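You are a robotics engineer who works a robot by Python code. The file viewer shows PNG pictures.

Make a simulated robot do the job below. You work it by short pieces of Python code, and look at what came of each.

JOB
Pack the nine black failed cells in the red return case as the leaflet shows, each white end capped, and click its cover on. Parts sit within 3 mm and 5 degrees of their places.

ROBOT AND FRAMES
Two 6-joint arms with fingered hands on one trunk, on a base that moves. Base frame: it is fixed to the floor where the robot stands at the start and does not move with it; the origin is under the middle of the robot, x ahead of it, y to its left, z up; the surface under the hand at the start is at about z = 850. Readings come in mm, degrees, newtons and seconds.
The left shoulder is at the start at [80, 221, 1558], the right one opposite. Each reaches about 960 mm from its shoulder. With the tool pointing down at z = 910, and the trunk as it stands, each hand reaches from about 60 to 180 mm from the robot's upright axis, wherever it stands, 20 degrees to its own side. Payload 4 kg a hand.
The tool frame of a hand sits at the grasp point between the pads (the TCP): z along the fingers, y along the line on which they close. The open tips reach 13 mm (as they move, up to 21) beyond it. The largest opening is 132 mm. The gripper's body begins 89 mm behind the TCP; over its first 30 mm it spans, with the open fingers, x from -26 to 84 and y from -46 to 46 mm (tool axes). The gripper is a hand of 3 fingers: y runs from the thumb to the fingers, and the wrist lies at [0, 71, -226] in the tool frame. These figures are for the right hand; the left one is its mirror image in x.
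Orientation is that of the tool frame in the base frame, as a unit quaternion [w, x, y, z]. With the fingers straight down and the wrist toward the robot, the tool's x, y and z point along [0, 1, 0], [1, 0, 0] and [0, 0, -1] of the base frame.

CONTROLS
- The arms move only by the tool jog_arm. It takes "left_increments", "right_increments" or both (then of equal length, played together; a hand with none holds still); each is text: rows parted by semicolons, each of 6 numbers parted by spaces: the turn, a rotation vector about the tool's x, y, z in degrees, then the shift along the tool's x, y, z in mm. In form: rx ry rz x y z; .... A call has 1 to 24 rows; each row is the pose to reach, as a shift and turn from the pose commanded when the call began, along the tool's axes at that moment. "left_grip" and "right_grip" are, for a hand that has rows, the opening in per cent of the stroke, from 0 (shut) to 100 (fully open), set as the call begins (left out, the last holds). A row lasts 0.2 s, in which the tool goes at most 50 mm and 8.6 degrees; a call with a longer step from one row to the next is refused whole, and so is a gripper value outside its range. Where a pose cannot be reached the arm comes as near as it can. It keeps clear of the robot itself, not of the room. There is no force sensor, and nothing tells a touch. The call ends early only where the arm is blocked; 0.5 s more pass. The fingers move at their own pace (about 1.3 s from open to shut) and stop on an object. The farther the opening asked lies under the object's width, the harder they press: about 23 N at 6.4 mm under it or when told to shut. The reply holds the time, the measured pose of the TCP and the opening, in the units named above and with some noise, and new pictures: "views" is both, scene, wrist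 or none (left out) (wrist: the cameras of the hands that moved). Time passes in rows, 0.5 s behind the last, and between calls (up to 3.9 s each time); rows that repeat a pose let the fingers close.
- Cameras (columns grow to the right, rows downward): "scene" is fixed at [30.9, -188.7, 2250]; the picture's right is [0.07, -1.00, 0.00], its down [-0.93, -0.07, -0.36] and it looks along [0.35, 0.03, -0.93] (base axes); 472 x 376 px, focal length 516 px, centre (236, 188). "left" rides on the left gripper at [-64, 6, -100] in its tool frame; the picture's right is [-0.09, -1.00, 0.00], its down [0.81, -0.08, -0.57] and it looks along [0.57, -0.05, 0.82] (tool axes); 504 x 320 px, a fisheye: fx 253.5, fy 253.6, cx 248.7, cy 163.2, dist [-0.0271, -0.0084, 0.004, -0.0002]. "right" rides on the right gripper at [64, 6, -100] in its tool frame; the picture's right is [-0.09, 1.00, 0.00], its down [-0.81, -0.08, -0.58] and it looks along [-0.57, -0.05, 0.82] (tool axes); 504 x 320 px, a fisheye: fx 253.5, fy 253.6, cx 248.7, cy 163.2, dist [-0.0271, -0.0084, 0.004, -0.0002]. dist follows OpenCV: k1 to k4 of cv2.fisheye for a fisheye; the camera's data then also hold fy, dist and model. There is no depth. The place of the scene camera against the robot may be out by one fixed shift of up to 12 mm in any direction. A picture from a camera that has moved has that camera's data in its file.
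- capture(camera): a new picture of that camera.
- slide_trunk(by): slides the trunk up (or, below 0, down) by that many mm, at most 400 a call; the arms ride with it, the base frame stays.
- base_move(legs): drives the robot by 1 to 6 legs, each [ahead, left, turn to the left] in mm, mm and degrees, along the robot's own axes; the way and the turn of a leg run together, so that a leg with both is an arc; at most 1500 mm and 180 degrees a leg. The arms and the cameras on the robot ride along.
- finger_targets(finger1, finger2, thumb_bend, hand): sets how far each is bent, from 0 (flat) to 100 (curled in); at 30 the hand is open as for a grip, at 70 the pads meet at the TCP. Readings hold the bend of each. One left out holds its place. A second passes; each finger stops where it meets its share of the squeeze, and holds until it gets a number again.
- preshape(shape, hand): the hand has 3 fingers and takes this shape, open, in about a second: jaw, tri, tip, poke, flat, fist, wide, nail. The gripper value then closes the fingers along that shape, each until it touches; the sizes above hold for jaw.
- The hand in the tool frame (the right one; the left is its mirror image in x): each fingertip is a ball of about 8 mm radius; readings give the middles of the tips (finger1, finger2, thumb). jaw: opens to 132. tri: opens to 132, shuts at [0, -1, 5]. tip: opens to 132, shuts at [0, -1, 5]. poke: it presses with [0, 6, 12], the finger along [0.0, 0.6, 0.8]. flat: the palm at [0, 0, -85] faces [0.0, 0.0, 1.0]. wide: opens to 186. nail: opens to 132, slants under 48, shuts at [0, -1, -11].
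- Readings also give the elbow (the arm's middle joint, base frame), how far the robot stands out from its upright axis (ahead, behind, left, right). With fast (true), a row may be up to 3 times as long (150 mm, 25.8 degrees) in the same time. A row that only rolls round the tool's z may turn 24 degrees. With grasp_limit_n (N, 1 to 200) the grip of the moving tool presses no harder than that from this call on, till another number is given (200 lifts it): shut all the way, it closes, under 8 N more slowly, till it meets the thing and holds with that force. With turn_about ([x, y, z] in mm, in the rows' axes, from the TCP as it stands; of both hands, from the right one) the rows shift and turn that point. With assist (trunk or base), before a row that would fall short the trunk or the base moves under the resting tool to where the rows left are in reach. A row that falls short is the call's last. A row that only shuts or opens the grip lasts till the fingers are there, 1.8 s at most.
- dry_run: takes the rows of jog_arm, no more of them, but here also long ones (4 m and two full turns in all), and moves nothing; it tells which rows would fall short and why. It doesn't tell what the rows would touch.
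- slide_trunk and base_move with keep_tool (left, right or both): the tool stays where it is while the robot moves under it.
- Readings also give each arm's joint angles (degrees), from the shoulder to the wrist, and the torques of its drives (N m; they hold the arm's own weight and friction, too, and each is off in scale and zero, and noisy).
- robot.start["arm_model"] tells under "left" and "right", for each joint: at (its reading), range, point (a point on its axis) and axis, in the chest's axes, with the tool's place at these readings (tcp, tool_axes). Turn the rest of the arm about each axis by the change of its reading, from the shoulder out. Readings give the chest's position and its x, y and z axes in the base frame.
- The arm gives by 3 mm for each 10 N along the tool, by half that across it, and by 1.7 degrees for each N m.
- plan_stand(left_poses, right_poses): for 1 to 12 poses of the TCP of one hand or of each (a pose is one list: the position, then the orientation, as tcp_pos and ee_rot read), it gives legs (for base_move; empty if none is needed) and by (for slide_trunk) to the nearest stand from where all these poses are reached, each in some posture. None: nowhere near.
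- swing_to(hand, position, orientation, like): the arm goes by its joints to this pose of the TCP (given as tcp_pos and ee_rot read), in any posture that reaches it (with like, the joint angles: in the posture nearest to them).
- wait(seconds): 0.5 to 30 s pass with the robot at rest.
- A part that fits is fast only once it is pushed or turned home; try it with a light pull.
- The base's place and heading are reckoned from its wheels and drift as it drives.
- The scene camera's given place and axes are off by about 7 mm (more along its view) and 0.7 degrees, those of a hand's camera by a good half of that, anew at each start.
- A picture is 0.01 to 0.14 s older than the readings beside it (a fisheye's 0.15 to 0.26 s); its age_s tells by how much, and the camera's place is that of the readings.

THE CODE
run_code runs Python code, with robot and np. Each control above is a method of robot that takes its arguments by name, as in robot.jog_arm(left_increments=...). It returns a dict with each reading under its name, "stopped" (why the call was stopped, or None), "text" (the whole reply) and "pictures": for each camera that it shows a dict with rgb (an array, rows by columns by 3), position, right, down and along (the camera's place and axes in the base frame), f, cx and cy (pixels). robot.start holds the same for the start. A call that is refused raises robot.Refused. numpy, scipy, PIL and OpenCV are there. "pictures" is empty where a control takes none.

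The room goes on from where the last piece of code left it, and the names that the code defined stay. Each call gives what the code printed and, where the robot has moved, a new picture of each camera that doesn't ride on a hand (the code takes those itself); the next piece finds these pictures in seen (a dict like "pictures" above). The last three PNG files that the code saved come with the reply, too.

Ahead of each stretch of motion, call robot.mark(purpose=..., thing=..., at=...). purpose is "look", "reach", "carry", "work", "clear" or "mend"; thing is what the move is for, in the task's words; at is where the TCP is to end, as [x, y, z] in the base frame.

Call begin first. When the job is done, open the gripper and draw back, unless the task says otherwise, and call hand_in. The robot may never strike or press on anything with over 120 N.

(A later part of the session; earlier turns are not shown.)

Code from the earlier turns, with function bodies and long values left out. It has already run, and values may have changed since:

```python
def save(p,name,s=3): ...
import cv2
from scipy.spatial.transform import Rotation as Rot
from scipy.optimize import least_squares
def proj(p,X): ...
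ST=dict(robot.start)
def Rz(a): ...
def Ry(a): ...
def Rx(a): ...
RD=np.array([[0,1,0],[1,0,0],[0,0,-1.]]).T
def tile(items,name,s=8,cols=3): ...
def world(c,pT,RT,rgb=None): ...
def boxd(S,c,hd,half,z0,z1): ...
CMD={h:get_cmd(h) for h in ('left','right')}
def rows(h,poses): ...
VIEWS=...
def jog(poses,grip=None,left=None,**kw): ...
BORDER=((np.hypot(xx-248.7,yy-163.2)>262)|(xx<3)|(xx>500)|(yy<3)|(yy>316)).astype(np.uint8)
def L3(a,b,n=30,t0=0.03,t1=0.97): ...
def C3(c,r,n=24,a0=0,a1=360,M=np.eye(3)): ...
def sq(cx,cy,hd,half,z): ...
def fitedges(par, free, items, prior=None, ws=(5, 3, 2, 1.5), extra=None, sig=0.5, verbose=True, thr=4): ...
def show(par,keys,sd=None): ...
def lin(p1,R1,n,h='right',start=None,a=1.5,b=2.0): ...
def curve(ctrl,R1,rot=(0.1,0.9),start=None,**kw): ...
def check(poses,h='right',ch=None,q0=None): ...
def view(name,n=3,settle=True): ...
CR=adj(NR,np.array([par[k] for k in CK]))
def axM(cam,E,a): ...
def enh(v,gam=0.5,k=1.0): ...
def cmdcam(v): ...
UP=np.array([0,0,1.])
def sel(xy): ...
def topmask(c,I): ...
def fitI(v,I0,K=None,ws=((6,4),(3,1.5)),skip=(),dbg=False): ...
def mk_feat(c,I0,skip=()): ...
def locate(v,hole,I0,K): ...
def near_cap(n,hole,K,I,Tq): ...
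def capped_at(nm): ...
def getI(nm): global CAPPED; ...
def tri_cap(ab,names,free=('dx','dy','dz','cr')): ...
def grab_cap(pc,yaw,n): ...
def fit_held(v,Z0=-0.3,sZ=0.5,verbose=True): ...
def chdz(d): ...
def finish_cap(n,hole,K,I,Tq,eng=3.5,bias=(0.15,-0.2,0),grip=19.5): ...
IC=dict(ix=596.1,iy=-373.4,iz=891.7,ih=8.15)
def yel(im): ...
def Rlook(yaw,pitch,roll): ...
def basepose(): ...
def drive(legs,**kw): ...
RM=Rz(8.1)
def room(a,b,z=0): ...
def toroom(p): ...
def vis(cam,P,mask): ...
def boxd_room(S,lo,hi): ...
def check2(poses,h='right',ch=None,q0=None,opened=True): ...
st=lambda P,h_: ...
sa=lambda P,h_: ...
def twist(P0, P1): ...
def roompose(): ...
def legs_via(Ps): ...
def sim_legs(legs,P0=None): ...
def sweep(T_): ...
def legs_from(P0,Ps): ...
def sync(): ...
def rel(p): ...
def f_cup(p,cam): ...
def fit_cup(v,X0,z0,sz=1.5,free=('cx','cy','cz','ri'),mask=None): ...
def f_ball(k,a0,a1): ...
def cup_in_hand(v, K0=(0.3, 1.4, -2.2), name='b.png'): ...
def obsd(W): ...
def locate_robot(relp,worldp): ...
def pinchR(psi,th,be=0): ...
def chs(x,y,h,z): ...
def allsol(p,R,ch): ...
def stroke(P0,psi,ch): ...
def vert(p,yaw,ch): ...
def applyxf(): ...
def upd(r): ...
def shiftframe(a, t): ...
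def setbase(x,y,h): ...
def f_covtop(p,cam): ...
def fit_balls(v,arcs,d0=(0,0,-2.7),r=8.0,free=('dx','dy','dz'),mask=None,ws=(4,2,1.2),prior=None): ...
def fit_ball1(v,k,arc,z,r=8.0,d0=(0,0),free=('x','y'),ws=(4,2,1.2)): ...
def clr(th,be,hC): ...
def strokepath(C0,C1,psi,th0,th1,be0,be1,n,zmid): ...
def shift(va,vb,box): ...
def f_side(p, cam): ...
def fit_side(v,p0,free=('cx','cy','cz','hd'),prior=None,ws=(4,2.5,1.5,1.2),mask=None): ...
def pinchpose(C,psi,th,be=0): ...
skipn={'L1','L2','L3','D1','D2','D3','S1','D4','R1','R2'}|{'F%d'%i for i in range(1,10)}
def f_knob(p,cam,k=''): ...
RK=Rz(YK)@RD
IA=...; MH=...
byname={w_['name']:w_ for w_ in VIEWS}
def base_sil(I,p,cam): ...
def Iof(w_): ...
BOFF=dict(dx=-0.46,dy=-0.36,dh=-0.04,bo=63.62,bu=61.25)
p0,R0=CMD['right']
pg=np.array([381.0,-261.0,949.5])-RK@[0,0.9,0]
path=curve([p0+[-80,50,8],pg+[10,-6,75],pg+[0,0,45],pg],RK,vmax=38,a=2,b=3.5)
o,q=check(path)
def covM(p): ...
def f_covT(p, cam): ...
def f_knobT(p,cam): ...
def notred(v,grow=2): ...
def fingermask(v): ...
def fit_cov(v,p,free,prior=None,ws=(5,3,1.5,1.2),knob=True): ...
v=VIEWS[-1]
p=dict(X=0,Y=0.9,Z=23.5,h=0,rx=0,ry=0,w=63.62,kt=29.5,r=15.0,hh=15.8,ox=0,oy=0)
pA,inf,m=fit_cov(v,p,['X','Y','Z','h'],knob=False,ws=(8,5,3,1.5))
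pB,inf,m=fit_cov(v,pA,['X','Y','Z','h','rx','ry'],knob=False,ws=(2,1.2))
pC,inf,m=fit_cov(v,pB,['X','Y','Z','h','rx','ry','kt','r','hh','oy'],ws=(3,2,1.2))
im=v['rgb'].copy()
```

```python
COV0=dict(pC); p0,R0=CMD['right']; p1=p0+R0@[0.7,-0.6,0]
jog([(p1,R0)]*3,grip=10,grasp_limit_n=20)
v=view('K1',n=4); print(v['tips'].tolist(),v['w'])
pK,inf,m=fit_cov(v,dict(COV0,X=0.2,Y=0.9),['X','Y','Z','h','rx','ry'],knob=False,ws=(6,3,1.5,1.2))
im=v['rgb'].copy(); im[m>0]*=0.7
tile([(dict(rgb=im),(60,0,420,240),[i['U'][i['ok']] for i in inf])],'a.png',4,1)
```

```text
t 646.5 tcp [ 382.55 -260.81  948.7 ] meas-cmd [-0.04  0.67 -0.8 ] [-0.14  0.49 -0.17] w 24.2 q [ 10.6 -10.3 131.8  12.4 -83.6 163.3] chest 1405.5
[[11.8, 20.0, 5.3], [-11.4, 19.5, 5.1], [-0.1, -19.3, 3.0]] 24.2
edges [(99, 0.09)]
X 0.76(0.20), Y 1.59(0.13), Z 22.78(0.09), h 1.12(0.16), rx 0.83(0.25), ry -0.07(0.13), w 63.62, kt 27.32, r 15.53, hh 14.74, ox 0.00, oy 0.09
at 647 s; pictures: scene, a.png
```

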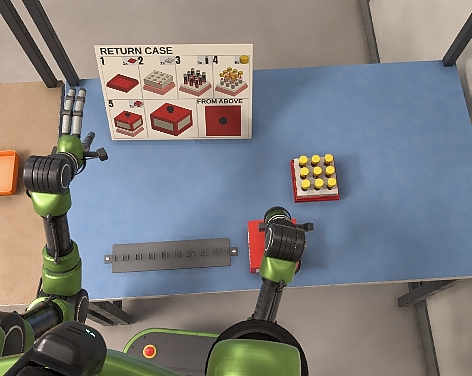

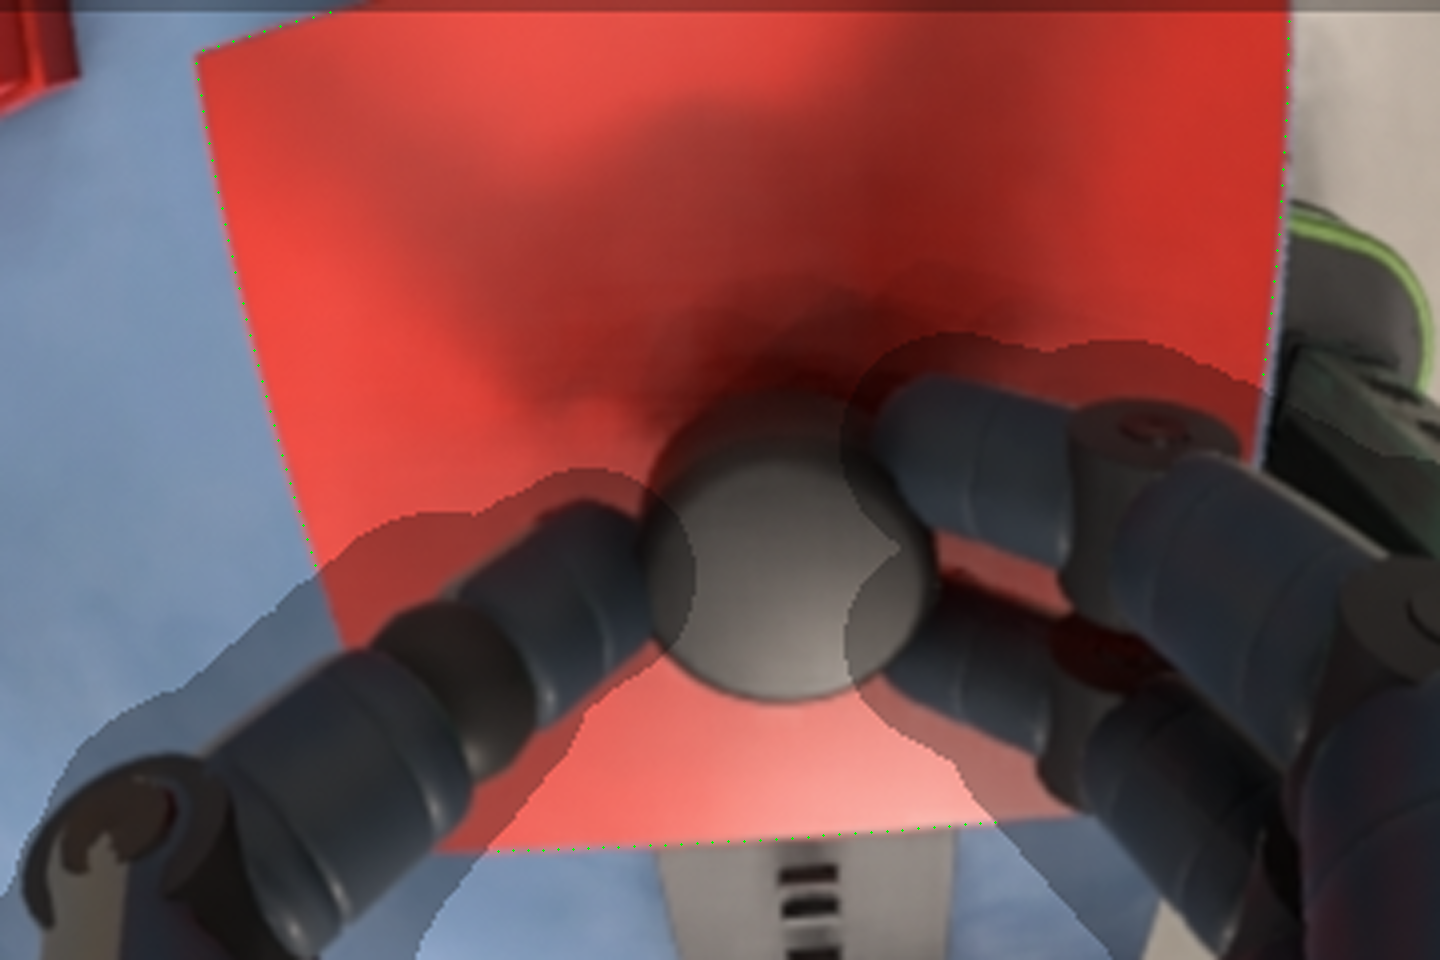

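```python
HC=72.6
BC=np.array([IC['ix'],IC['iy'],0])+Rz(IC['ih'])@[BOFF['dx'],BOFF['dy'],0]; ZTB=IC['iz']-38.3
def covpose(pK,B,hd,ref=(0,0)):
    # tool pose that puts the centre of the cover's lower rim at B, level, with heading hd
    M=Rz(pK['h'])@Rx(pK['rx']-ref[0])@Ry(pK['ry']-ref[1]); R=Rz(hd-180)@RD@M.T
    return np.array(B,float)-R@(np.array([pK['X'],pK['Y'],pK['Z']])+HC*M[:,2]),R
def covrim(pose,pK,n=12):
    p,R=pose; M=covM(pK); C=np.array([pK['X'],pK['Y'],pK['Z']])+HC*M[:,2]; t=np.linspace(-1,1,n)*62.5; o=np.ones(n)*62.5
    P=np.vstack([np.c_[t,o],np.c_[t,-o],np.c_[o,t],np.c_[-o,t]]); return (C+np.c_[P,0*P[:,0]]@M.T)@R.T+p
def covclear(pose,pK):
    P=covrim(pose,pK,25); S=np.c_[P,np.full(len(P),1.2)]
    return min(boxd(S,BC,8.15,(47.6,47.6),850,931),boxd(S,BC,8.15,(57,57),850,891.7),boxd(S,BC,8.15,(61.2,61.2),850,879)),P[:,2].min()
ph,Rh=covpose(pK,[BC[0],BC[1],898.0],8.15,ref=(0.27,-0.22)); p0,R0=CMD['right']
path=curve([p0+[0,0,60],p0+[25,0,125],ph+[-110,70,75],ph+[-8,5,105],ph+[0,0,75],ph+[0,0,35],ph],Rh,vmax=28,a=2.5,b=3.5)
o,q=check(path); print(len(path))
for a_,b_ in zip(o,path): print(a_[:5].round(),np.round(covclear(b_,pK),1))
dense=[(a[0]+(b[0]-a[0])*s,b[1]) for a,b in zip(path,path[1:]) for s in np.linspace(0,1,6)]; print(min(covclear(d,pK)[0] for d in dense[:-18]))
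print(robot.dry_run(right_increments=rows('right',path))['text'][:60])
```

```text
16
[ 383. -261.  955.    8.    0.] [ 73.4 858.7]
[ 384. -262.  972.    8.    0.] [ 71.9 875.2]
[ 392. -264.  998.    7.    0.] [ 68.8 901.6]
[ 406. -269. 1021.    6.    0.] [ 65.  924.7]
[ 425. -277. 1039.    6.    0.] [ 48.3 942.6]
[ 447. -287. 1052.    6.    0.] [ 36.1 955.6]
[ 470. -299. 1061.    7.    0.] [ 34.4 964.7]
[ 494. -312. 1067.    8.    0.] [ 39.9 970.9]
[ 518. -325. 1070.    9.    0.] [ 43.  974.3]
[ 542. -339. 1071.   10.    0.] [ 43.  974.6]
[ 565. -353. 1066.   12.    0.] [ 38.5 970.4]
[ 585. -365. 1053.   13.    0.] [ 25.8 957.2]
[ 596. -372. 1029.   15.    0.] [ 12.3 932.9]
[ 597. -373. 1009.   16.    0.] [ 13.3 913.3]
[ 597. -373.  997.   16.    0.] [  9.8 901.4]
[ 597. -373.  993.   16.    0.] [  6.6 897.5]
12.298216810943938
every row is in reach
right fingertips at the last pose, as
at 647 s; pictures: scene
```

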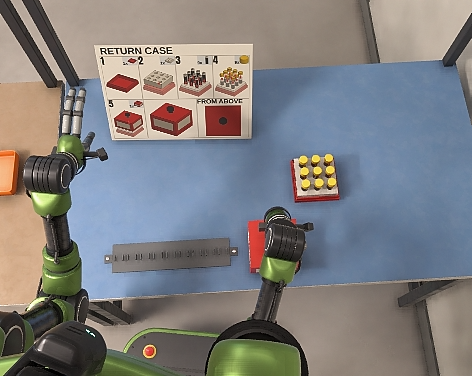

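```python
robot.mark(purpose='carry',thing='cover of the red return case',at=[float(ph[0]),float(ph[1]),float(ph[2]-31)])
jog(path)
v=view('K2',n=6); print(v['tips'].tolist(),v['w'])
pK2,inf,m=fit_cov(v,dict(pK),['X','Y','Z','h','rx','ry'],knob=False,ws=(6,3,1.5,1.2))
save(v,'a.png',3)
```

```text
t 650.5 tcp [ 598.15 -369.64  993.2 ] meas-cmd [ 0.78  3.2  -0.17] [0.13 0.23 0.01] w 24.4 q [ 18.1  26.7  92.7  17.7 -83.7 155.7] chest 1405.2
[[11.8, 20.0, 5.3], [-11.4, 19.5, 5.1], [-0.1, -19.3, 3.0]] 24.4
edges [(98, 0.05)]
X 1.20(0.17), Y 1.28(0.13), Z 22.95(0.08), h 1.25(0.13), rx 1.73(0.24), ry 0.35(0.12), w 63.62, kt 27.32, r 15.53, hh 14.74, ox 0.00, oy 0.09
at 651 s; pictures: scene, a.png
```

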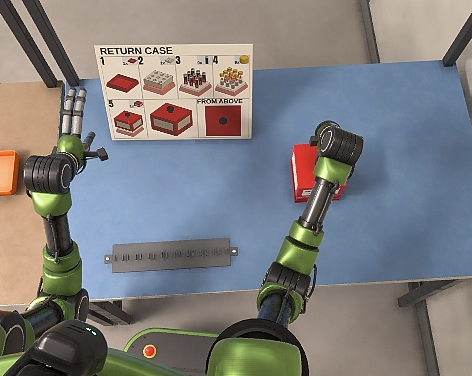

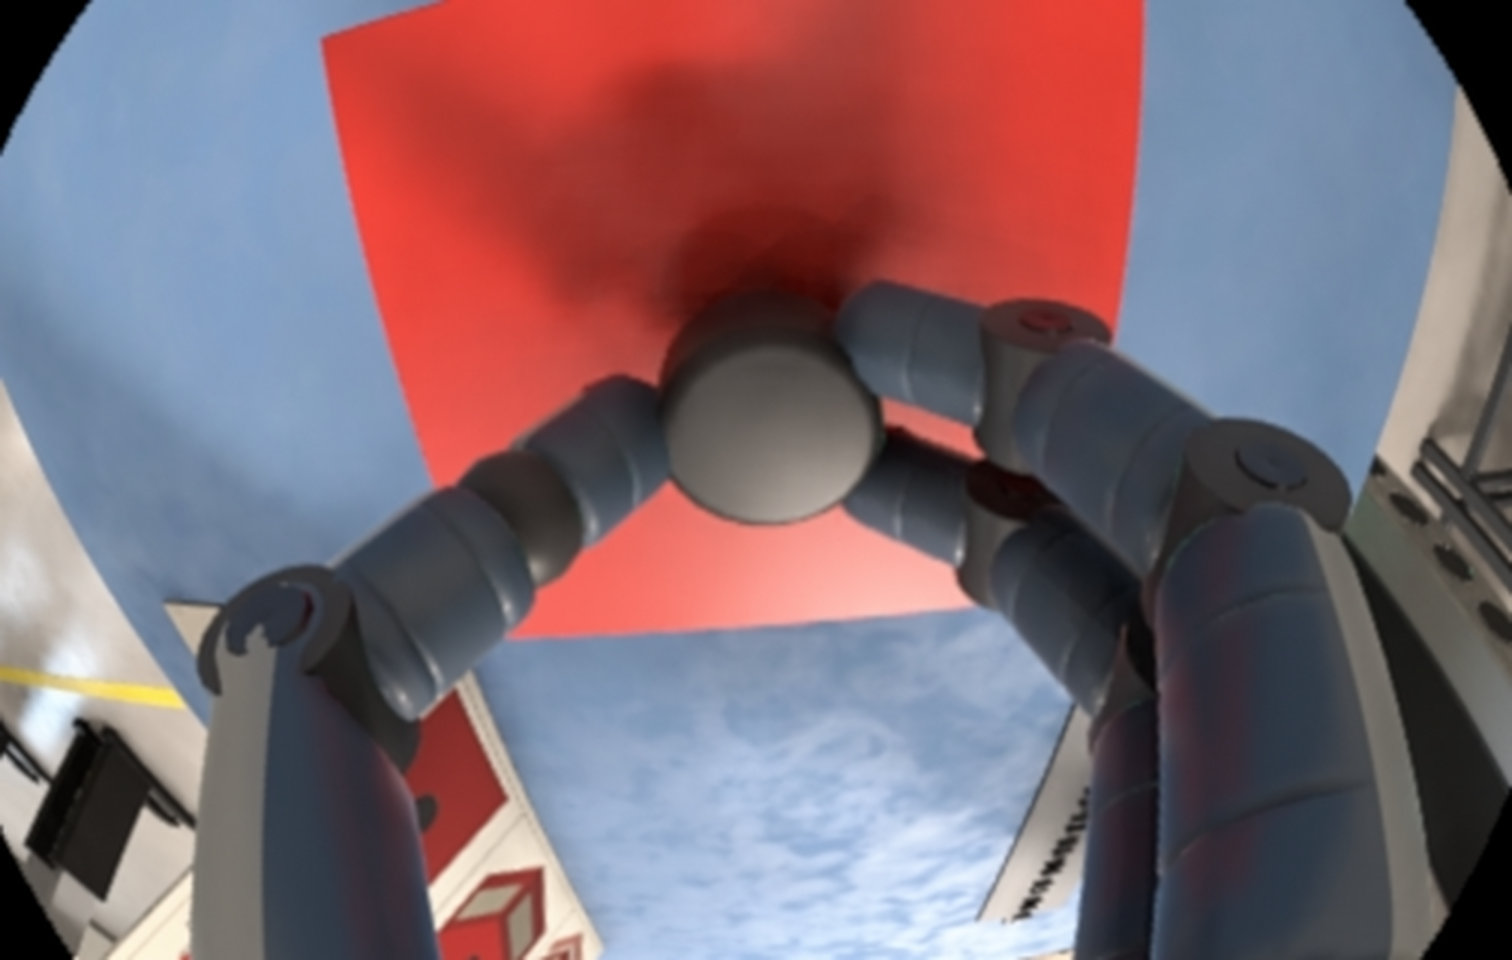

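```python
uu,vv_=np.meshgrid(np.arange(504.),np.arange(320.))
def raysT():
    x=(uu-CR['cx'])/CR['f']; y=(vv_-CR['cy'])/CR['fy']; td=np.hypot(x,y); k=CR['dist']; t=td.copy()
    for _ in range(15): t-=(t*(1+k[0]*t**2+k[1]*t**4+k[2]*t**6+k[3]*t**8)-td)/(1+3*k[0]*t**2+5*k[1]*t**4+7*k[2]*t**6+9*k[3]*t**8)
    s=np.sin(t)/np.maximum(td,1e-9); return (x*s)[...,None]*CR['right']+(y*s)[...,None]*CR['down']+np.cos(t)[...,None]*CR['along']
RAYT=raysT()
LA=np.array([724.7,-185.3,853.]); LE=np.array([-0.086,0.996,0]); LN0=np.array([0.996,0.086,0]); LU=LN0*np.cos(np.radians(60))+UP*np.sin(np.radians(60)); LNn=np.cross(LE,LU)
def cast(pose,zt):
    p,R=pose; o=p+R@CR['position']; D=RAYT@R.T
    tt=(zt-o[2])/np.minimum(D[...,2],-1e-6); X=o+D*tt[...,None]; Xr=X@RM
    ok=(Xr[...,0]>215)&(Xr[...,0]<955)&(Xr[...,1]<300)&(Xr[...,1]>-950)
    tl=((LA-o)@LNn)/np.where(np.abs(D@LNn)<1e-6,1e-6,D@LNn); XL=o+D*tl[...,None]; s=(XL-LA)@LE; t=(XL-LA)@LU
    onl=(tl>0)&(s>-3)&(s<424)&(t>0)&(t<300); X[onl]=XL[onl]
    return X,ok|onl,onl
def hp(rgb,s1=0.9,s2=5,mask=None):
    g=np.log(np.clip(rgb,3,255)).mean(2).astype(np.float32); w=np.ones_like(g) if mask is None else mask.astype(np.float32)
    b=lambda s: cv2.GaussianBlur(g*w,(0,0),s)/np.maximum(cv2.GaussianBlur(w,(0,0),s),1e-3)
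    return b(s1)-b(s2)
def boxmask(cam,C,hd,half,z0,z1,grow=3):
    m=np.zeros((320,504),np.uint8); P=[]
    for z in (z0,z1):
        c=sq(C[0],C[1],hd,half,z)
        for i in range(4): P.append(proj(cam,L3(c[i],c[(i+1)%4],12,0,1)[0]))
    cv2.fillConvexPoly(m,cv2.convexHull(np.round(np.clip(np.vstack(P),-400,900)).astype(np.int32)),1); return cv2.dilate(m,np.ones((2*grow+1,)*2,np.uint8))
def covmaskT(pK):
    P=np.vstack([proj(CR,f[0]) for f in f_covT(pK,CR)]); m=np.zeros((320,504),np.uint8); cv2.fillConvexPoly(m,cv2.convexHull(np.round(P).astype(np.int32)),1); return cv2.dilate(m,np.ones((9,9),np.uint8))
def pose6(pose,x): 
    p,R=pose; return p+x[:3],Rot.from_rotvec(np.radians(x[3:])).as_matrix()@R
def register(v,mv,ref,pose_ref,mref,zt,pose0,its=3,dbg=None,prior=0.3,hs=12):
    cr=world(CR,*pose_ref); x=np.zeros(6)
    for it in range(its):
        pose=pose6(pose0,x); X,ok,onl=cast(pose,zt); U=proj(cr,X.reshape(-1,3)).reshape(320,504,2).astype(np.float32)
        W=cv2.remap(ref['rgb'].astype(np.float32),U[...,0],U[...,1],cv2.INTER_CUBIC); good=ok&(mv==0)&(cv2.remap(mref,U[...,0],U[...,1],cv2.INTER_NEAREST,borderValue=1)==0)
        A=hp(v['rgb'],mask=good); B=hp(W,mask=good); gy,gx=np.gradient((A+B)/2); good_e=cv2.erode(good.astype(np.uint8),np.ones((5,5),np.uint8))>0
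        obs=[]
        for y0 in range(0,320-hs,hs):
            for x0 in range(0,504-hs,hs):
                sl=np.s_[y0:y0+2*hs,x0:x0+2*hs]; g=good_e[sl]
                if g.sum()<hs*hs*1.3: continue
                a=A[sl][g]; b=B[sl][g]; J=np.c_[gx[sl][g],gy[sl][g],b,np.ones(len(a))]
                s,*_=np.linalg.lstsq(J,a-b,rcond=None); r=a-b-J@s; cc=np.corrcoef(a,b)[0,1]
                if cc<0.45: continue
                Jp=J[:,:2]-J[:,2:]@np.linalg.lstsq(J[:,2:],J[:,:2],rcond=None)[0]
                H=Jp.T@Jp/(r.var()*40); Cv=np.linalg.inv(H+1e-3*np.eye(2))+np.eye(2)*0.06**2
                wgt=(gx[sl][g]**2+gy[sl][g]**2); cu=int(round((uu[sl][g]*wgt).sum()/wgt.sum())); cv_=int(round((vv_[sl][g]*wgt).sum()/wgt.sum()))
                obs.append((X[cv_,cu],np.array([cu,cv_])-s[:2],np.linalg.cholesky(np.linalg.inv(Cv)).T,cc,onl[cv_,cu]))
        Xo=np.array([o[0] for o in obs]); Uo=np.array([o[1] for o in obs]); Lo=np.array([o[2] for o in obs])
        res=lambda x: np.r_[np.einsum('nij,nj->ni',Lo,proj(world(CR,*pose6(pose0,x)),Xo)-Uo).ravel(),x[3:]/prior]
        s=least_squares(res,x,loss='soft_l1'); x=s.x
    sd=np.sqrt(np.diag(np.linalg.inv(s.jac.T@s.jac))); print('n',len(obs),'x',x.round(2),'sd',sd.round(2),'chi %.2f'%np.sqrt(np.mean(res(x)**2)))
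    if dbg:
        im=np.clip(128+np.stack([A,B,B],-1)*4000*good[...,None],0,255); tile([(dict(rgb=im),(0,0,504,320),[Uo])],dbg,3,1)
    return pose6(pose0,x),x
A1=byname['A1']; cA=cmdcam(A1)
mA=np.maximum.reduce([fingermask(A1),boxmask(cA,[IA['ix'],IA['iy']],8.15,66,853,932,5),boxmask(cA,[382.3,-260.2],8.3,68,850,930,4)])
mv=np.maximum(fingermask(v),covmaskT(pK2)); ztA=IA['iz']-38.3
pose_guess=(v['cmd'][0]+[1.4,-0.9,0.5],v['cmd'][1])
poseK2,x=register(v,mv,A1,A1['cmd'],mA,ztA,pose_guess,its=7,dbg='a.png'); print(poseK2[0]-v['cmd'][0])
```

```text
n 262 x [-1.01  0.73  1.54  0.09 -0.23  0.01] sd [0.1  0.07 0.07 0.01 0.01 0.01] chi 0.65
[ 0.39 -0.17  2.04]
at 651 s; pictures: a.png
```

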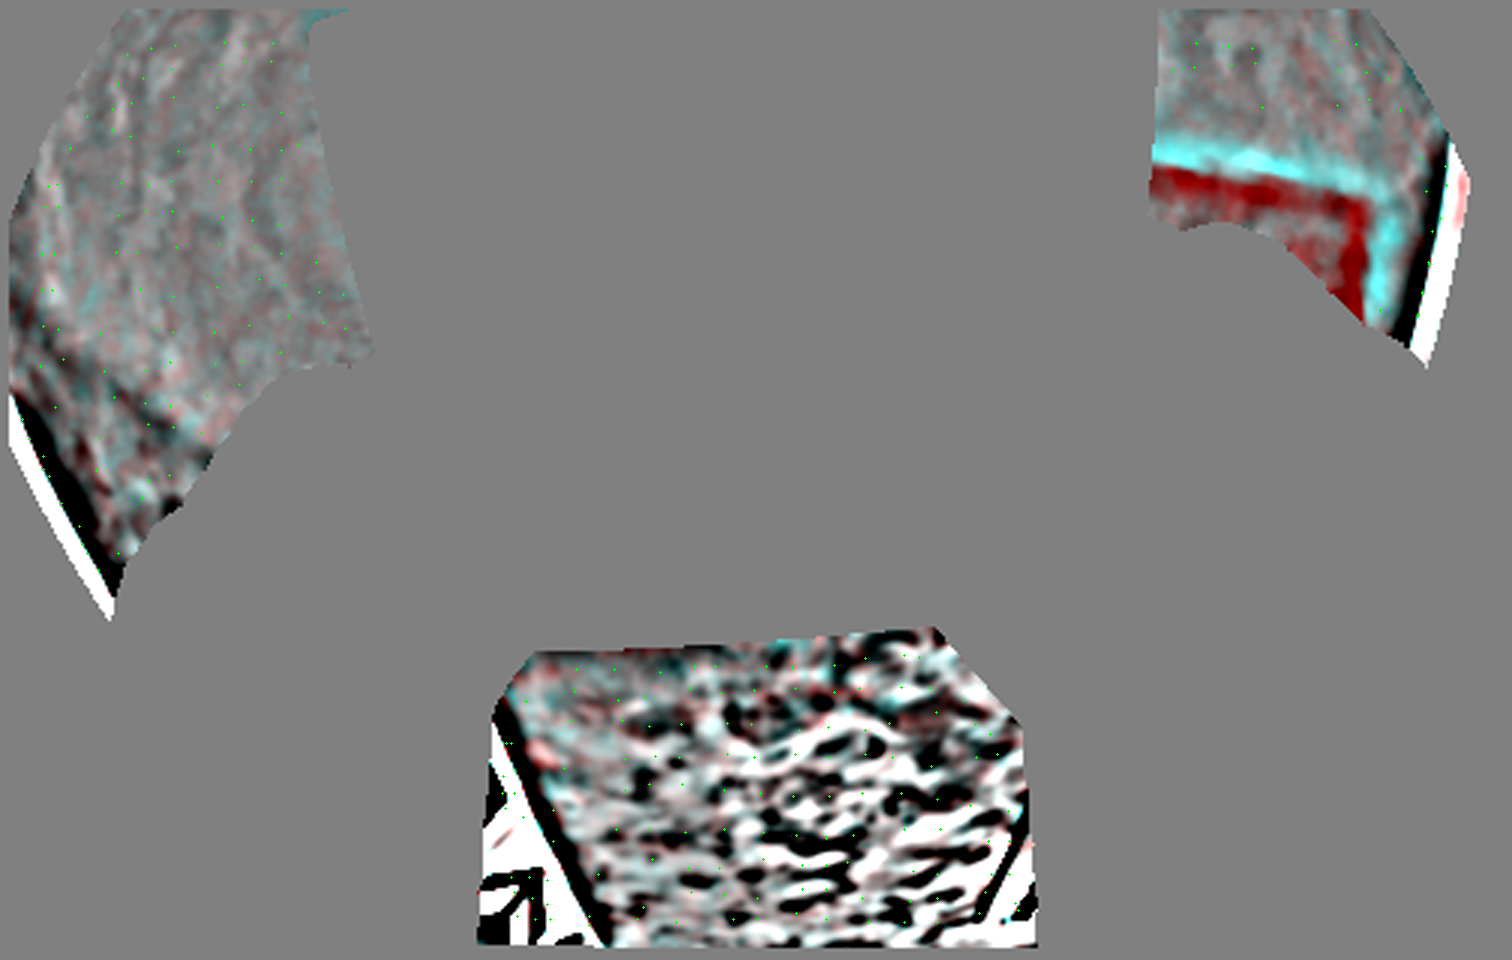

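```python
def rimerr(pose,pK,I,ref=(0,0),lab=''):
    p,R=pose; M=Rz(pK['h'])@Rx(pK['rx']-ref[0])@Ry(pK['ry']-ref[1]); B=p+R@(np.array([pK['X'],pK['Y'],pK['Z']])+HC*M[:,2])
    C=np.array([I['ix'],I['iy'],I['iz']-38.3])+Rz(I['ih'])@[BOFF['dx'],BOFF['dy'],0]
    W=R@M@(Rz(I['ih']+BOFF['dh']-180)@RD).T; rot=Rz(I['ih']).T@np.degrees(Rot.from_matrix(W).as_rotvec())
    e=Rz(I['ih']).T@(B-C); print(lab,'rim - base (case axes)',e.round(2),'turn',rot.round(2)); return e,rot
for ref in [(0,0),(0.27,-0.22)]: rimerr(poseK2,pK2,IA,ref,'A1 %s'%(ref,))
REFS={}
for nm in ['C9v2','C9v3','C6rel','C5rel','C1v']:
    w_=byname[nm]; cw=cmdcam(w_); Iw=Iof(w_); Iw['ih']=(Iw['ih']+8.15)/2
    mw=np.maximum.reduce([fingermask(w_),boxmask(cw,[Iw['ix'],Iw['iy']],8.15,66,853,945,5),boxmask(cw,[382.3,-260.2],8.3,68,850,956,4),cv2.dilate((yel(w_['rgb'])>50).astype(np.uint8),np.ones((15,15),np.uint8))])
    g=(poseK2[0]+[Iw['ix']-IA['ix'],Iw['iy']-IA['iy'],Iw['iz']-IA['iz']],poseK2[1])
    ps_,x=register(v,mv,w_,w_['cmd'],mw,Iw['iz']-38.3,g,its=6); rimerr(ps_,pK2,Iw,(0.13,-0.11),nm); REFS[nm]=(w_,mw,Iw)
```

```text
A1 (0, 0) rim - base (case axes) [ 1.27  0.25 45.94] turn [-0.15 -1.41 -0.07]
A1 (0.27, -0.22) rim - base (case axes) [ 0.93 -0.02 45.94] turn [-0.37 -1.14 -0.07]
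n 192 x [ 0.87  0.2   0.26 -0.03  0.44  0.08] sd [0.13 0.1  0.11 0.02 0.02 0.02] chi 1.03
C9v2 rim - base (case axes) [ 1.26  0.24 46.2 ] turn [-0.22 -0.84  0.  ]
n 173 x [ 0.76 -0.05  0.21  0.01  0.44  0.16] sd [0.15 0.12 0.13 0.02 0.02 0.02] chi 0.88
C9v3 rim - base (case axes) [ 1.13  0.08 46.15] turn [-0.18 -0.85  0.04]
n 155 x [ 0.63 -0.69  0.01  0.37  0.09 -0.07] sd [0.2  0.15 0.16 0.03 0.03 0.02] chi 1.05
C6rel rim - base (case axes) [ 1.57 -0.02 45.94] turn [ 0.12 -1.25 -0.12]
n 165 x [ 0.47 -0.59 -0.16  0.26  0.1  -0.03] sd [0.19 0.14 0.17 0.04 0.03 0.02] chi 0.75
C5rel rim - base (case axes) [ 1.38 -0.09 45.77] turn [ 0.01 -1.22 -0.11]
n 130 x [ 0.34  0.12 -0.59  0.24 -0.04 -0.13] sd [0.23 0.15 0.13 0.03 0.03 0.03] chi 0.73
C1v rim - base (case axes) [ 1.57  0.57 45.34] turn [-0.02 -1.35 -0.17]
at 651 s; pictures: none, as the robot has not moved
```

```python
def corrected(pK,e,rot,dz):
    p,R=CMD['right']; M=covM(pK); b=np.array([pK['X'],pK['Y'],pK['Z']])+HC*M[:,2]; B=p+R@b
    R2=Rot.from_rotvec(np.radians(-Rz(8.15)@np.array(rot))).as_matrix()@R
    return B+Rz(8.15)@[-e[0],-e[1],dz]-R2@b,R2
def look_cover(name,pK,pose_prev,cmd_prev,refs=('C9v2','C6rel')):
    v=view(name,n=6); print(v['tips'].tolist(),v['w'])
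    pK,inf,m=fit_cov(v,dict(pK),['X','Y','Z','h','rx','ry'],knob=False,ws=(6,3,1.5,1.2))
    mv=np.maximum(fingermask(v),covmaskT(pK))
    g=(v['cmd'][0]+pose_prev[0]-cmd_prev[0],pose_prev[1]@cmd_prev[1].T@v['cmd'][1])
    pose,x=register(v,mv,A1,A1['cmd'],mA,ztA,g,its=8); out=[rimerr(pose,pK,IA,(0.13,-0.11),'A1')]
    for nm in refs:
        w_,mw,Iw=REFS[nm]; ps_,x=register(v,mv,w_,w_['cmd'],mw,Iw['iz']-38.3,(pose[0]+[Iw['ix']-IA['ix'],Iw['iy']-IA['iy'],Iw['iz']-IA['iz']],pose[1]),its=5); out.append(rimerr(ps_,pK,Iw,(0.13,-0.11),nm))
    e=np.mean([o[0] for o in out],0); rot=np.mean([o[1] for o in out],0); print('MEAN',e.round(2),rot.round(2),'pose-cmd',(pose[0]-v['cmd'][0]).round(2))
    return v,pK,pose,e,rot
cmdK2=CMD['right']
p1,R1=corrected(pK2,(1.2,0.1),(-0.15,-1.15,-0.05),-17.3); print(p1-cmdK2[0])
path=lin(p1,R1,4,a=1,b=2); path=[(np.r_[cmdK2[0][:2]+(p1-cmdK2[0])[:2]*min(1,0.6*(i+1)),p[2]],lin(p1,R1,1)[0][1] if i else R) for i,(p,R) in enumerate(path)]
jog(path)
v,pK3,poseK3,e,rot=look_cover('K3',pK2,poseK2,cmdK2); cmdK3=CMD['right']
```

```text
[  0.76  -0.24 -17.32]
t 652.3 tcp [ 598.97 -371.29  975.  ] meas-cmd [ 0.84  1.79 -1.05] [ 0.02  0.05 -0.11] w 24.4 q [ 18.   26.5  89.9  17.4 -81.8 155.1] chest 1405.2
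[[12.0, 18.8, 5.1], [-12.7, 19.1, 4.3], [-0.1, -19.3, 3.0]] 23.6
edges [(98, 0.04)]
X 1.20(0.17), Y 1.33(0.13), Z 22.96(0.08), h 1.26(0.13), rx 1.84(0.25), ry 0.38(0.12), w 63.62, kt 27.32, r 15.53, hh 14.74, ox 0.00, oy 0.09
n 272 x [ 0.55 -0.7  -1.38 -0.07 -0.01 -0.05] sd [0.09 0.06 0.06 0.01 0.01 0.01] chi 0.71
A1 rim - base (case axes) [ 0.44 -0.9  27.25] turn [-0.2  -0.24 -0.08]
n 198 x [ 0.66 -0.04  0.21 -0.    0.4   0.07] sd [0.12 0.09 0.1  0.02 0.02 0.02] chi 0.99
C9v2 rim - base (case axes) [ 0.43 -0.94 27.46] turn [-0.14  0.15 -0.01]
n 161 x [ 0.66 -0.96  0.12  0.35  0.08 -0.08] sd [0.18 0.12 0.12 0.03 0.03 0.02] chi 0.82
C6rel rim - base (case axes) [ 0.9  -1.34 27.36] turn [ 0.17 -0.21 -0.13]
MEAN [ 0.59 -1.06 27.36] [-0.06 -0.1  -0.07] pose-cmd [ 0.93 -0.88  0.66]
at 653 s; pictures: scene
```

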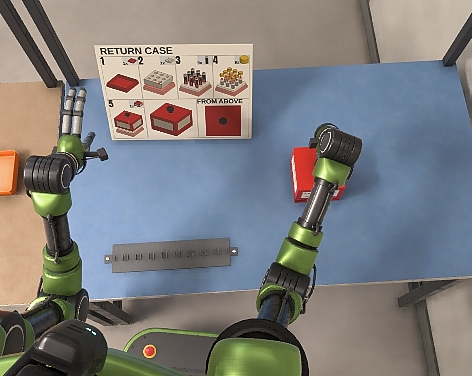

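```python
p1,R1=corrected(pK3,(0.55,-1.0),(0,0,0),-0.4)
jog([(p1,R1)])
v,pK4,poseK4,e,rot=look_cover('K4',pK3,poseK3,cmdK3); cmdK4=CMD['right']
```

```text
t 653.4 tcp [ 597.46 -371.53  976.1 ] meas-cmd [0.02 0.64 0.45] [ 0.02  0.05 -0.11] w 23.6 q [ 18.   26.3  90.2  17.4 -81.9 155.1] chest 1405.2
[[12.0, 18.8, 5.1], [-12.0, 18.4, 4.3], [-0.2, -18.6, 4.3]] 23.6
edges [(98, 0.04)]
X 1.02(0.18), Y 1.07(0.14), Z 23.05(0.08), h 1.16(0.13), rx 0.71(0.26), ry -0.22(0.12), w 63.62, kt 27.32, r 15.53, hh 14.74, ox 0.00, oy 0.09
n 271 x [-0.38 -0.59  0.78  0.   -0.04  0.01] sd [0.09 0.06 0.06 0.01 0.01 0.01] chi 0.71
A1 rim - base (case axes) [-1.69  0.5  27.54] turn [0.4  0.85 0.03]
n 195 x [ 0.67 -0.05  0.3  -0.01  0.41  0.06] sd [0.12 0.09 0.11 0.02 0.02 0.02] chi 1.00
C9v2 rim - base (case axes) [-1.71  0.42 27.86] turn [0.44 1.26 0.09]
n 154 x [ 0.57 -0.8   0.01  0.37  0.05 -0.07] sd [0.18 0.14 0.15 0.03 0.03 0.02] chi 0.86
C6rel rim - base (case axes) [-1.22  0.26 27.55] turn [ 0.77  0.84 -0.02]
MEAN [-1.54  0.39 27.65] [0.54 0.98 0.03] pose-cmd [ 0.55 -1.47  1.43]
at 654 s; pictures: scene
```

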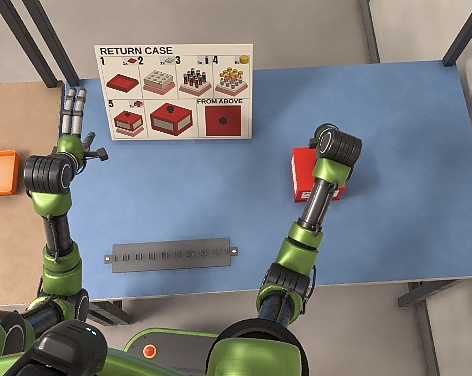

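```python
p1,R1=corrected(pK4,(-1.54,0.39),(0.5,1.0,0.03),-0.3); print(p1-CMD['right'][0])
jog([(p1,R1)])
v,pK5,poseK5,e,rot=look_cover('K5',pK4,poseK4,cmdK4); cmdK5=CMD['right']; print(ST['right_joint torques'])
```

```text
[-0.19  0.42 -0.27]
t 654.4 tcp [ 596.7  -370.09  976.  ] meas-cmd [-0.55  1.66  0.62] [ 0.09  0.06 -0.01] w 23.6 q [ 17.9  25.6  91.1  17.3 -81.1 154.9] chest 1405.2
[[12.0, 18.8, 5.1], [-12.0, 18.4, 4.3], [-0.2, -18.6, 4.3]] 23.6
edges [(98, 0.04)]
X 0.93(0.18), Y 1.19(0.14), Z 23.08(0.09), h 1.35(0.14), rx 0.41(0.26), ry -0.32(0.12), w 63.62, kt 27.32, r 15.53, hh 14.74, ox 0.00, oy 0.09
n 272 x [ 0.42  0.94 -0.14 -0.06  0.04  0.03] sd [0.09 0.06 0.06 0.01 0.01 0.01] chi 0.71
A1 rim - base (case axes) [-0.18  1.11 27.08] turn [-0.06  0.2  -0.16]
n 196 x [ 0.67 -0.06  0.27 -0.01  0.41  0.07] sd [0.12 0.1  0.11 0.02 0.02 0.02] chi 1.02
C9v2 rim - base (case axes) [-0.21  1.04 27.36] turn [-0.01  0.6  -0.1 ]
n 156 x [ 0.72 -0.64 -0.01  0.35  0.1  -0.06] sd [0.16 0.13 0.14 0.03 0.02 0.02] chi 0.76
C6rel rim - base (case axes) [ 0.36  0.98 27.07] turn [ 0.31  0.25 -0.19]
MEAN [-0.01  1.04 27.17] [ 0.08  0.35 -0.15] pose-cmd [ 0.97 -0.53  1.3 ]
[-0.52, 21.82, -2.34, 7.4, 0.38, 0.3, -0.14]
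at 655 s; pictures: scene
```

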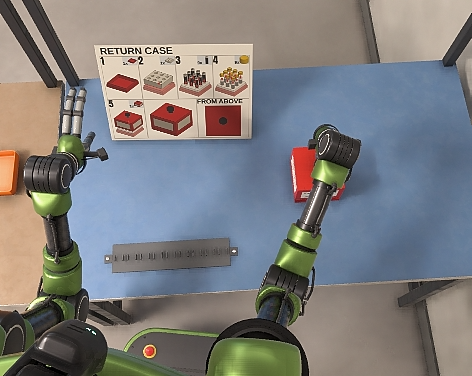

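```python
p1,R1=corrected(pK5,(-0.05,0.9),(0.05,0.3,-0.15),0.0); print(p1-CMD['right'][0])
jog([(p1-[0,0,d],R1) for d in (0,0.4,1.4,2.8,4.2,5.2)])
v,pK6,poseK6,e,rot=look_cover('K6',pK5,poseK5,cmdK5); cmdK6=CMD['right']; print(ST['right_joint torques'])
```

```text
[-0.33 -0.87  0.01]
t 656.6 tcp [ 596.83 -371.98  969.4 ] meas-cmd [-0.09  0.64 -0.79] [-0.07  0.38 -0.06] w 23.6 q [ 18.1  25.3  90.7  17.5 -80.5 154.5] chest 1405.2
[[12.0, 18.8, 5.1], [-12.0, 18.4, 4.3], [-0.2, -18.6, 4.3]] 23.6
edges [(98, 0.05)]
X 0.84(0.18), Y 1.18(0.14), Z 23.10(0.09), h 1.25(0.14), rx 0.49(0.26), ry -0.56(0.12), w 63.62, kt 27.32, r 15.53, hh 14.74, ox 0.00, oy 0.09
n 276 x [-0.16 -1.1   0.18  0.03  0.35 -0.13] sd [0.09 0.06 0.06 0.01 0.01 0.01] chi 0.80
A1 rim - base (case axes) [-0.91 -0.34 22.05] turn [ 0.21  0.16 -0.04]
n 194 x [ 0.58 -0.08  0.03  0.03  0.38  0.07] sd [0.11 0.09 0.09 0.02 0.02 0.01] chi 0.91
C9v2 rim - base (case axes) [-0.96 -0.36 22.08] turn [0.3  0.53 0.03]
n 163 x [ 0.52 -0.78  0.06  0.35  0.06 -0.09] sd [0.17 0.12 0.13 0.03 0.02 0.02] chi 0.98
C6rel rim - base (case axes) [-0.53 -0.59 22.1 ] turn [ 0.57  0.17 -0.1 ]
MEAN [-0.8  -0.43 22.08] [ 0.36  0.28 -0.04] pose-cmd [ 0.81 -1.63  1.48]
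[-0.61, 21.76, -2.0, 7.71, 0.35, 0.28, -0.18]
at 657 s; pictures: scene
```

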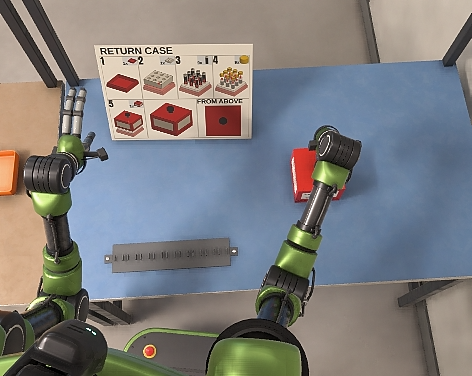

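```python
p1,R1=corrected(pK6,(-0.55,-0.25),(0.2,0.15,0),0.0)
robot.mark(purpose='work',thing='cover of the red return case',at=[float(x) for x in p1-[0,0,9]])
jog([(p1-[0,0,d],R1) for d in (0.8,2.6,4.6,6.4,7.8,8.6)])
v,pK7,poseK7,e,rot=look_cover('K7',pK6,poseK6,cmdK6); cmdK7=CMD['right']; print(ST['right_joint torques'])
```

```text
t 658.4 tcp [ 598.63 -372.24  964.5 ] meas-cmd [ 1.5  -0.24  2.91] [ 0.34  0.14 -0.16] w 23.8 q [ 18.   24.9  90.1  17.6 -79.1 154.2] chest 1404.9
[[12.0, 18.8, 5.1], [-12.0, 18.4, 4.3], [-0.2, -18.6, 4.3]] 23.8
edges [(98, 0.04)]
X 0.99(0.18), Y 1.50(0.13), Z 22.77(0.08), h 1.22(0.14), rx 0.23(0.25), ry -0.37(0.12), w 63.62, kt 27.32, r 15.53, hh 14.74, ox 0.00, oy 0.09
n 274 x [ 0.41  0.3   2.74  0.14 -0.26 -0.02] sd [0.09 0.06 0.06 0.01 0.01 0.01] chi 0.86
A1 rim - base (case axes) [-0.1  -0.06 16.52] turn [-0.07 -0.01 -0.03]
n 190 x [ 0.39 -0.07 -0.13  0.06  0.33  0.06] sd [0.12 0.09 0.1  0.02 0.02 0.02] chi 0.96
C9v2 rim - base (case axes) [-0.25 -0.01 16.39] turn [0.03 0.31 0.03]
n 159 x [ 0.31 -0.66 -0.31  0.41  0.   -0.08] sd [0.18 0.13 0.14 0.03 0.03 0.02] chi 0.89
C6rel rim - base (case axes) [ 0.21 -0.08 16.2 ] turn [ 0.34 -0.06 -0.09]
MEAN [-0.05 -0.05 16.37] [ 0.1   0.08 -0.03] pose-cmd [ 1.21 -1.33  4.22]
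[-2.07, 19.92, -2.27, 5.09, 0.75, 0.56, -0.08]
at 659 s; pictures: scene
```

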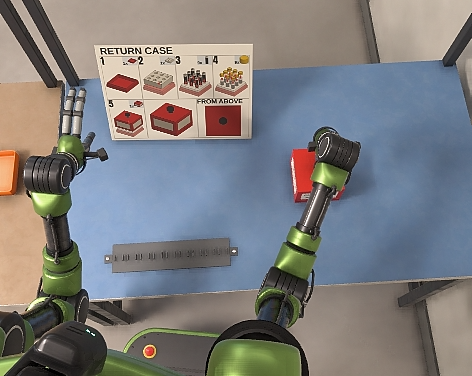

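```python
p1,R1=CMD['right']
robot.mark(purpose='work',thing='cover of the red return case',at=[float(x) for x in p1-[0,0,0]])
jog([(p1-[0,0,d],R1) for d in (1.5,3.5,5.5,7.0)],grasp_limit_n=25)
v,pK8,poseK8,e,rot=look_cover('K8',pK7,(poseK7[0]+[0,0,4.5],poseK7[1]),cmdK7); cmdK8=CMD['right']; print(ST['right_joint torques'])
```

```text
t 660.0 tcp [ 598.15 -370.87  963.  ] meas-cmd [1.02 1.13 8.41] [ 0.08 -0.26 -0.16] w 24.6 q [ 18.   24.8  89.7  17.6 -78.4 154. ] chest 1406.0
[[12.4, 18.4, 4.3], [-12.0, 18.4, 4.3], [0.7, -19.2, 3.1]] 24.7
edges [(98, 0.04)]
X 1.06(0.18), Y 1.96(0.14), Z 21.84(0.08), h 1.21(0.14), rx -0.30(0.25), ry -0.37(0.12), w 63.62, kt 27.32, r 15.53, hh 14.74, ox 0.00, oy 0.09
n 270 x [ 0.51  0.49  1.1  -0.12 -0.25 -0.02] sd [0.09 0.07 0.07 0.01 0.01 0.01] chi 0.84
A1 rim - base (case axes) [-0.26  0.02 16.04] turn [-0.23  0.28 -0.04]
n 191 x [ 0.4   0.02 -0.19  0.06  0.32  0.07] sd [0.11 0.09 0.1  0.02 0.02 0.02] chi 1.00
C9v2 rim - base (case axes) [-0.37  0.16 15.86] turn [-0.12  0.59  0.03]
n 162 x [ 0.26 -0.67 -0.42  0.43 -0.02 -0.08] sd [0.16 0.12 0.12 0.03 0.03 0.02] chi 0.94
C6rel rim - base (case axes) [ 0.03  0.03 15.6 ] turn [ 0.19  0.2  -0.1 ]
MEAN [-0.2   0.07 15.83] [-0.05  0.36 -0.04] pose-cmd [ 1.73 -0.84  9.82]
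[-2.0, 13.99, -2.26, 2.18, 0.35, -0.02, -0.11]
at 661 s; pictures: scene
```

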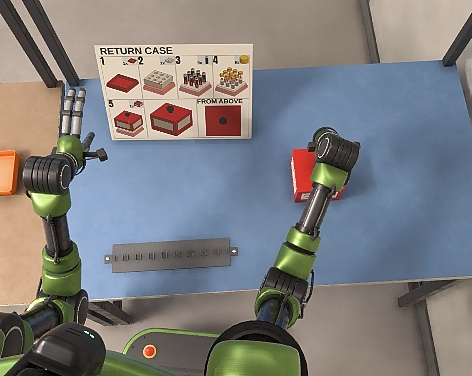

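```python
p1,R1=CMD['right']
jog([(p1-[0,0,d],R1) for d in (2,4.2,6.0)])
print(ST['right_joint torques'])
v,pK9,poseK9,e,rot=look_cover('K9',dict(pK8,Z=pK8['Z']-1),(poseK8[0]+[0,0,3.0],poseK8[1]),cmdK8); cmdK9=CMD['right']; print(ST['right_joint torques']); save(v,'a.png',2)
```

```text
t 661.5 tcp [ 598.63 -371.82  960.7 ] meas-cmd [ 1.5   0.18 12.11] [-0.01 -0.33 -0.16] w 26.2 q [ 18.   24.9  89.1  17.6 -77.9 153.9] chest 1405.4
[-2.68, 9.08, -2.35, -1.62, 0.36, -0.19, -0.03]
[[11.5, 20.8, 3.7], [-12.1, 20.5, 3.9], [-0.2, -16.6, 2.1]] 26.3
edges [(98, 0.04)]
X 1.03(0.18), Y 3.05(0.13), Z 20.85(0.08), h 1.20(0.14), rx 0.25(0.23), ry -0.70(0.12), w 63.62, kt 27.32, r 15.53, hh 14.74, ox 0.00, oy 0.09
n 266 x [ 0.45 -0.65  1.39 -0.13  0.01  0.01] sd [0.1  0.07 0.07 0.01 0.02 0.01] chi 0.87
A1 rim - base (case axes) [-0.36 -0.46 15.42] turn [-0.03 -0.23 -0.01]
n 203 x [ 0.5  -0.03 -0.15  0.05  0.34  0.07] sd [0.11 0.09 0.09 0.02 0.02 0.01] chi 0.89
C9v2 rim - base (case axes) [-0.41 -0.4  15.28] turn [0.07 0.1  0.06]
n 162 x [ 0.23 -0.33 -0.51  0.4  -0.02 -0.09] sd [0.17 0.13 0.13 0.03 0.02 0.02] chi 0.85
C6rel rim - base (case axes) [-0.06 -0.18 14.9 ] turn [ 0.36 -0.31 -0.08]
MEAN [-0.28 -0.35 15.2 ] [ 0.14 -0.15 -0.01] pose-cmd [ 2.18 -1.49 14.21]
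[-2.59, 8.68, -2.67, -1.27, 0.47, -0.29, -0.01]
at 662 s; pictures: scene, a.png
```

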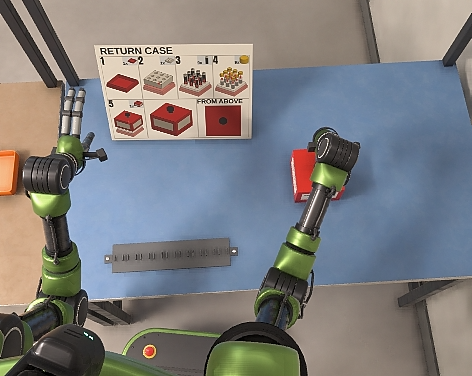

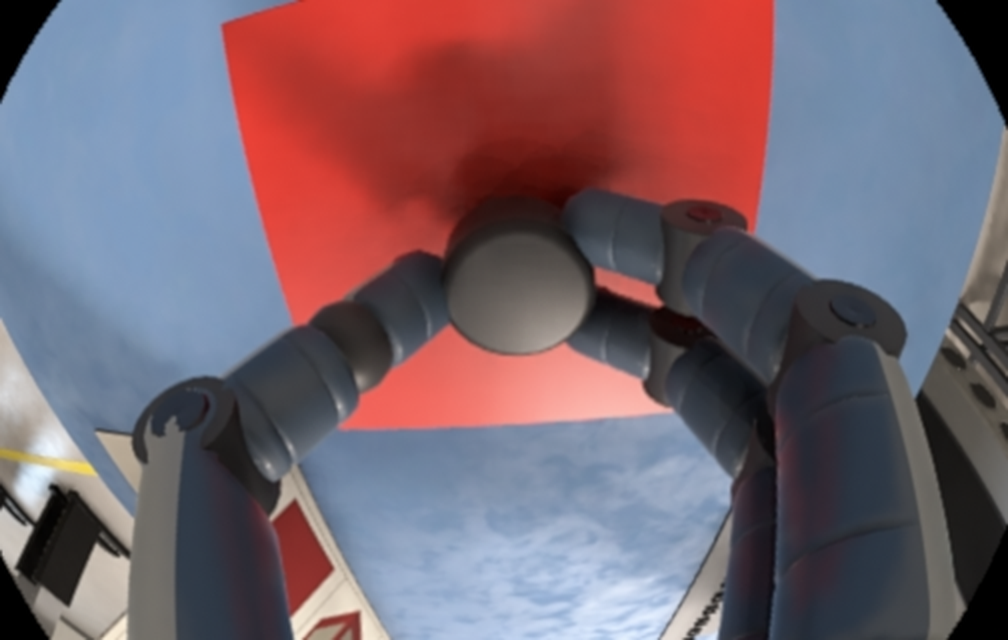

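```python
byname={w_['name']:w_ for w_ in VIEWS}
k0=byname['K0']; c=cmdcam(k0)
def f_bK(p,cam):
    lo=sq(p['bx'],p['by'],8.15,63.6,p['zt']); st=sq(p['bx'],p['by'],8.15,63.6,p['zt']+p['bs']); sti=sq(p['bx'],p['by'],8.15,p['bu'],p['zt']+p['bs']); to=sq(p['bx'],p['by'],8.15,p['bu'],p['zt']+p['bz']); ins=sq(p['bx']+.4,p['by']+.4,8.15,56.97,p['zt']+38.3)
    return [L3(lo[0],lo[3],20,0.01,0.3),L3(st[0],st[3],20,0.01,0.3),L3(to[0],to[3],20,0.01,0.3),L3(ins[0],ins[3],20,0.01,0.3),L3(lo[0],lo[1],20,0.01,0.9),L3(ins[0],ins[1],20,0.01,0.6)]
p=dict(bx=BC[0],by=BC[1],zt=853.4,bs=13.5,bz=25.6,bu=61.2)
U=[np.vstack([proj(c,f[0]) for f in f_bK(p,c)])]
tile([(enh(k0,0.7),(0,0,100,70),None),(enh(k0,0.7),(0,0,100,70),U)],'a.png',10,1)
L=[]
for i,w_ in enumerate(VIEWS):
    if w_['name'] in skipn or 'cmd' not in w_ or w_['name'].startswith('K'): continue
    cw=cmdcam(w_); X=np.r_[BC[:2],866]; u=proj(cw,X)[0]; d=X-cw['position']
    if 25<u[0]<479 and 15<u[1]<305 and BORDER[int(u[1]),int(u[0])]==0 and MH[int(u[1]),int(u[0])]==0:
        L.append((round(np.degrees(np.arcsin(-d[2]/np.linalg.norm(d)))),round(np.linalg.norm(d)),w_['name'],i,u.round().tolist()))
print(sorted(L)[:25]); print([ (i,w_['name'],'cmd' in w_) for i,w_ in enumerate(VIEWS[:14])])
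```

```text
[(28, 195, 'C1g', 99, [167.0, 268.0]), (28, 195, 'C1h', 100, [167.0, 268.0]), (29, 225, 'C', 3, [460.0, 184.0]), (30, 227, 'D', 4, [457.0, 182.0]), (35, 205, 'C1', 98, [171.0, 239.0]), (39, 267, 'start', 0, [260.0, 230.0]), (40, 164, 'V8d', 89, [269.0, 162.0]), (41, 263, 'A', 1, [425.0, 144.0]), (43, 188, 'V9c', 96, [220.0, 184.0]), (46, 181, 'V8c', 88, [269.0, 188.0]), (46, 196, 'V9', 95, [224.0, 194.0]), (49, 139, 'V5d', 62, [257.0, 202.0]), (49, 139, 'V5e', 63, [257.0, 202.0]), (49, 190, 'V8', 87, [271.0, 200.0]), (50, 155, 'V6d', 73, [201.0, 187.0]), (51, 371, 'C9hi', 158, [403.0, 97.0]), (54, 157, 'V5c', 61, [259.0, 226.0]), (54, 178, 'V6', 70, [213.0, 228.0]), (55, 175, 'V6c', 72, [211.0, 208.0]), (56, 137, 'V3d', 45, [178.0, 239.0]), (56, 167, 'V5', 60, [261.0, 239.0]), (56, 180, 'V6', 71, [214.0, 214.0]), (58, 185, 'C1press2', 106, [192.0, 134.0]), (59, 188, 'C1press', 105, [193.0, 132.0]), (60, 171, 'V5', 54, [264.0, 232.0])]
[(0, 'start', True), (1, 'A', True), (2, 'B', True), (3, 'C', True), (4, 'D', True), (5, 'E', True), (6, 'F', True), (7, 'F2', True), (8, 'F3', True), (9, 'G', True), (10, 'H', True), (11, 'P1', True), (12, 'G1', True), (13, 'H1', True)]
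at 662 s; pictures: a.png
```

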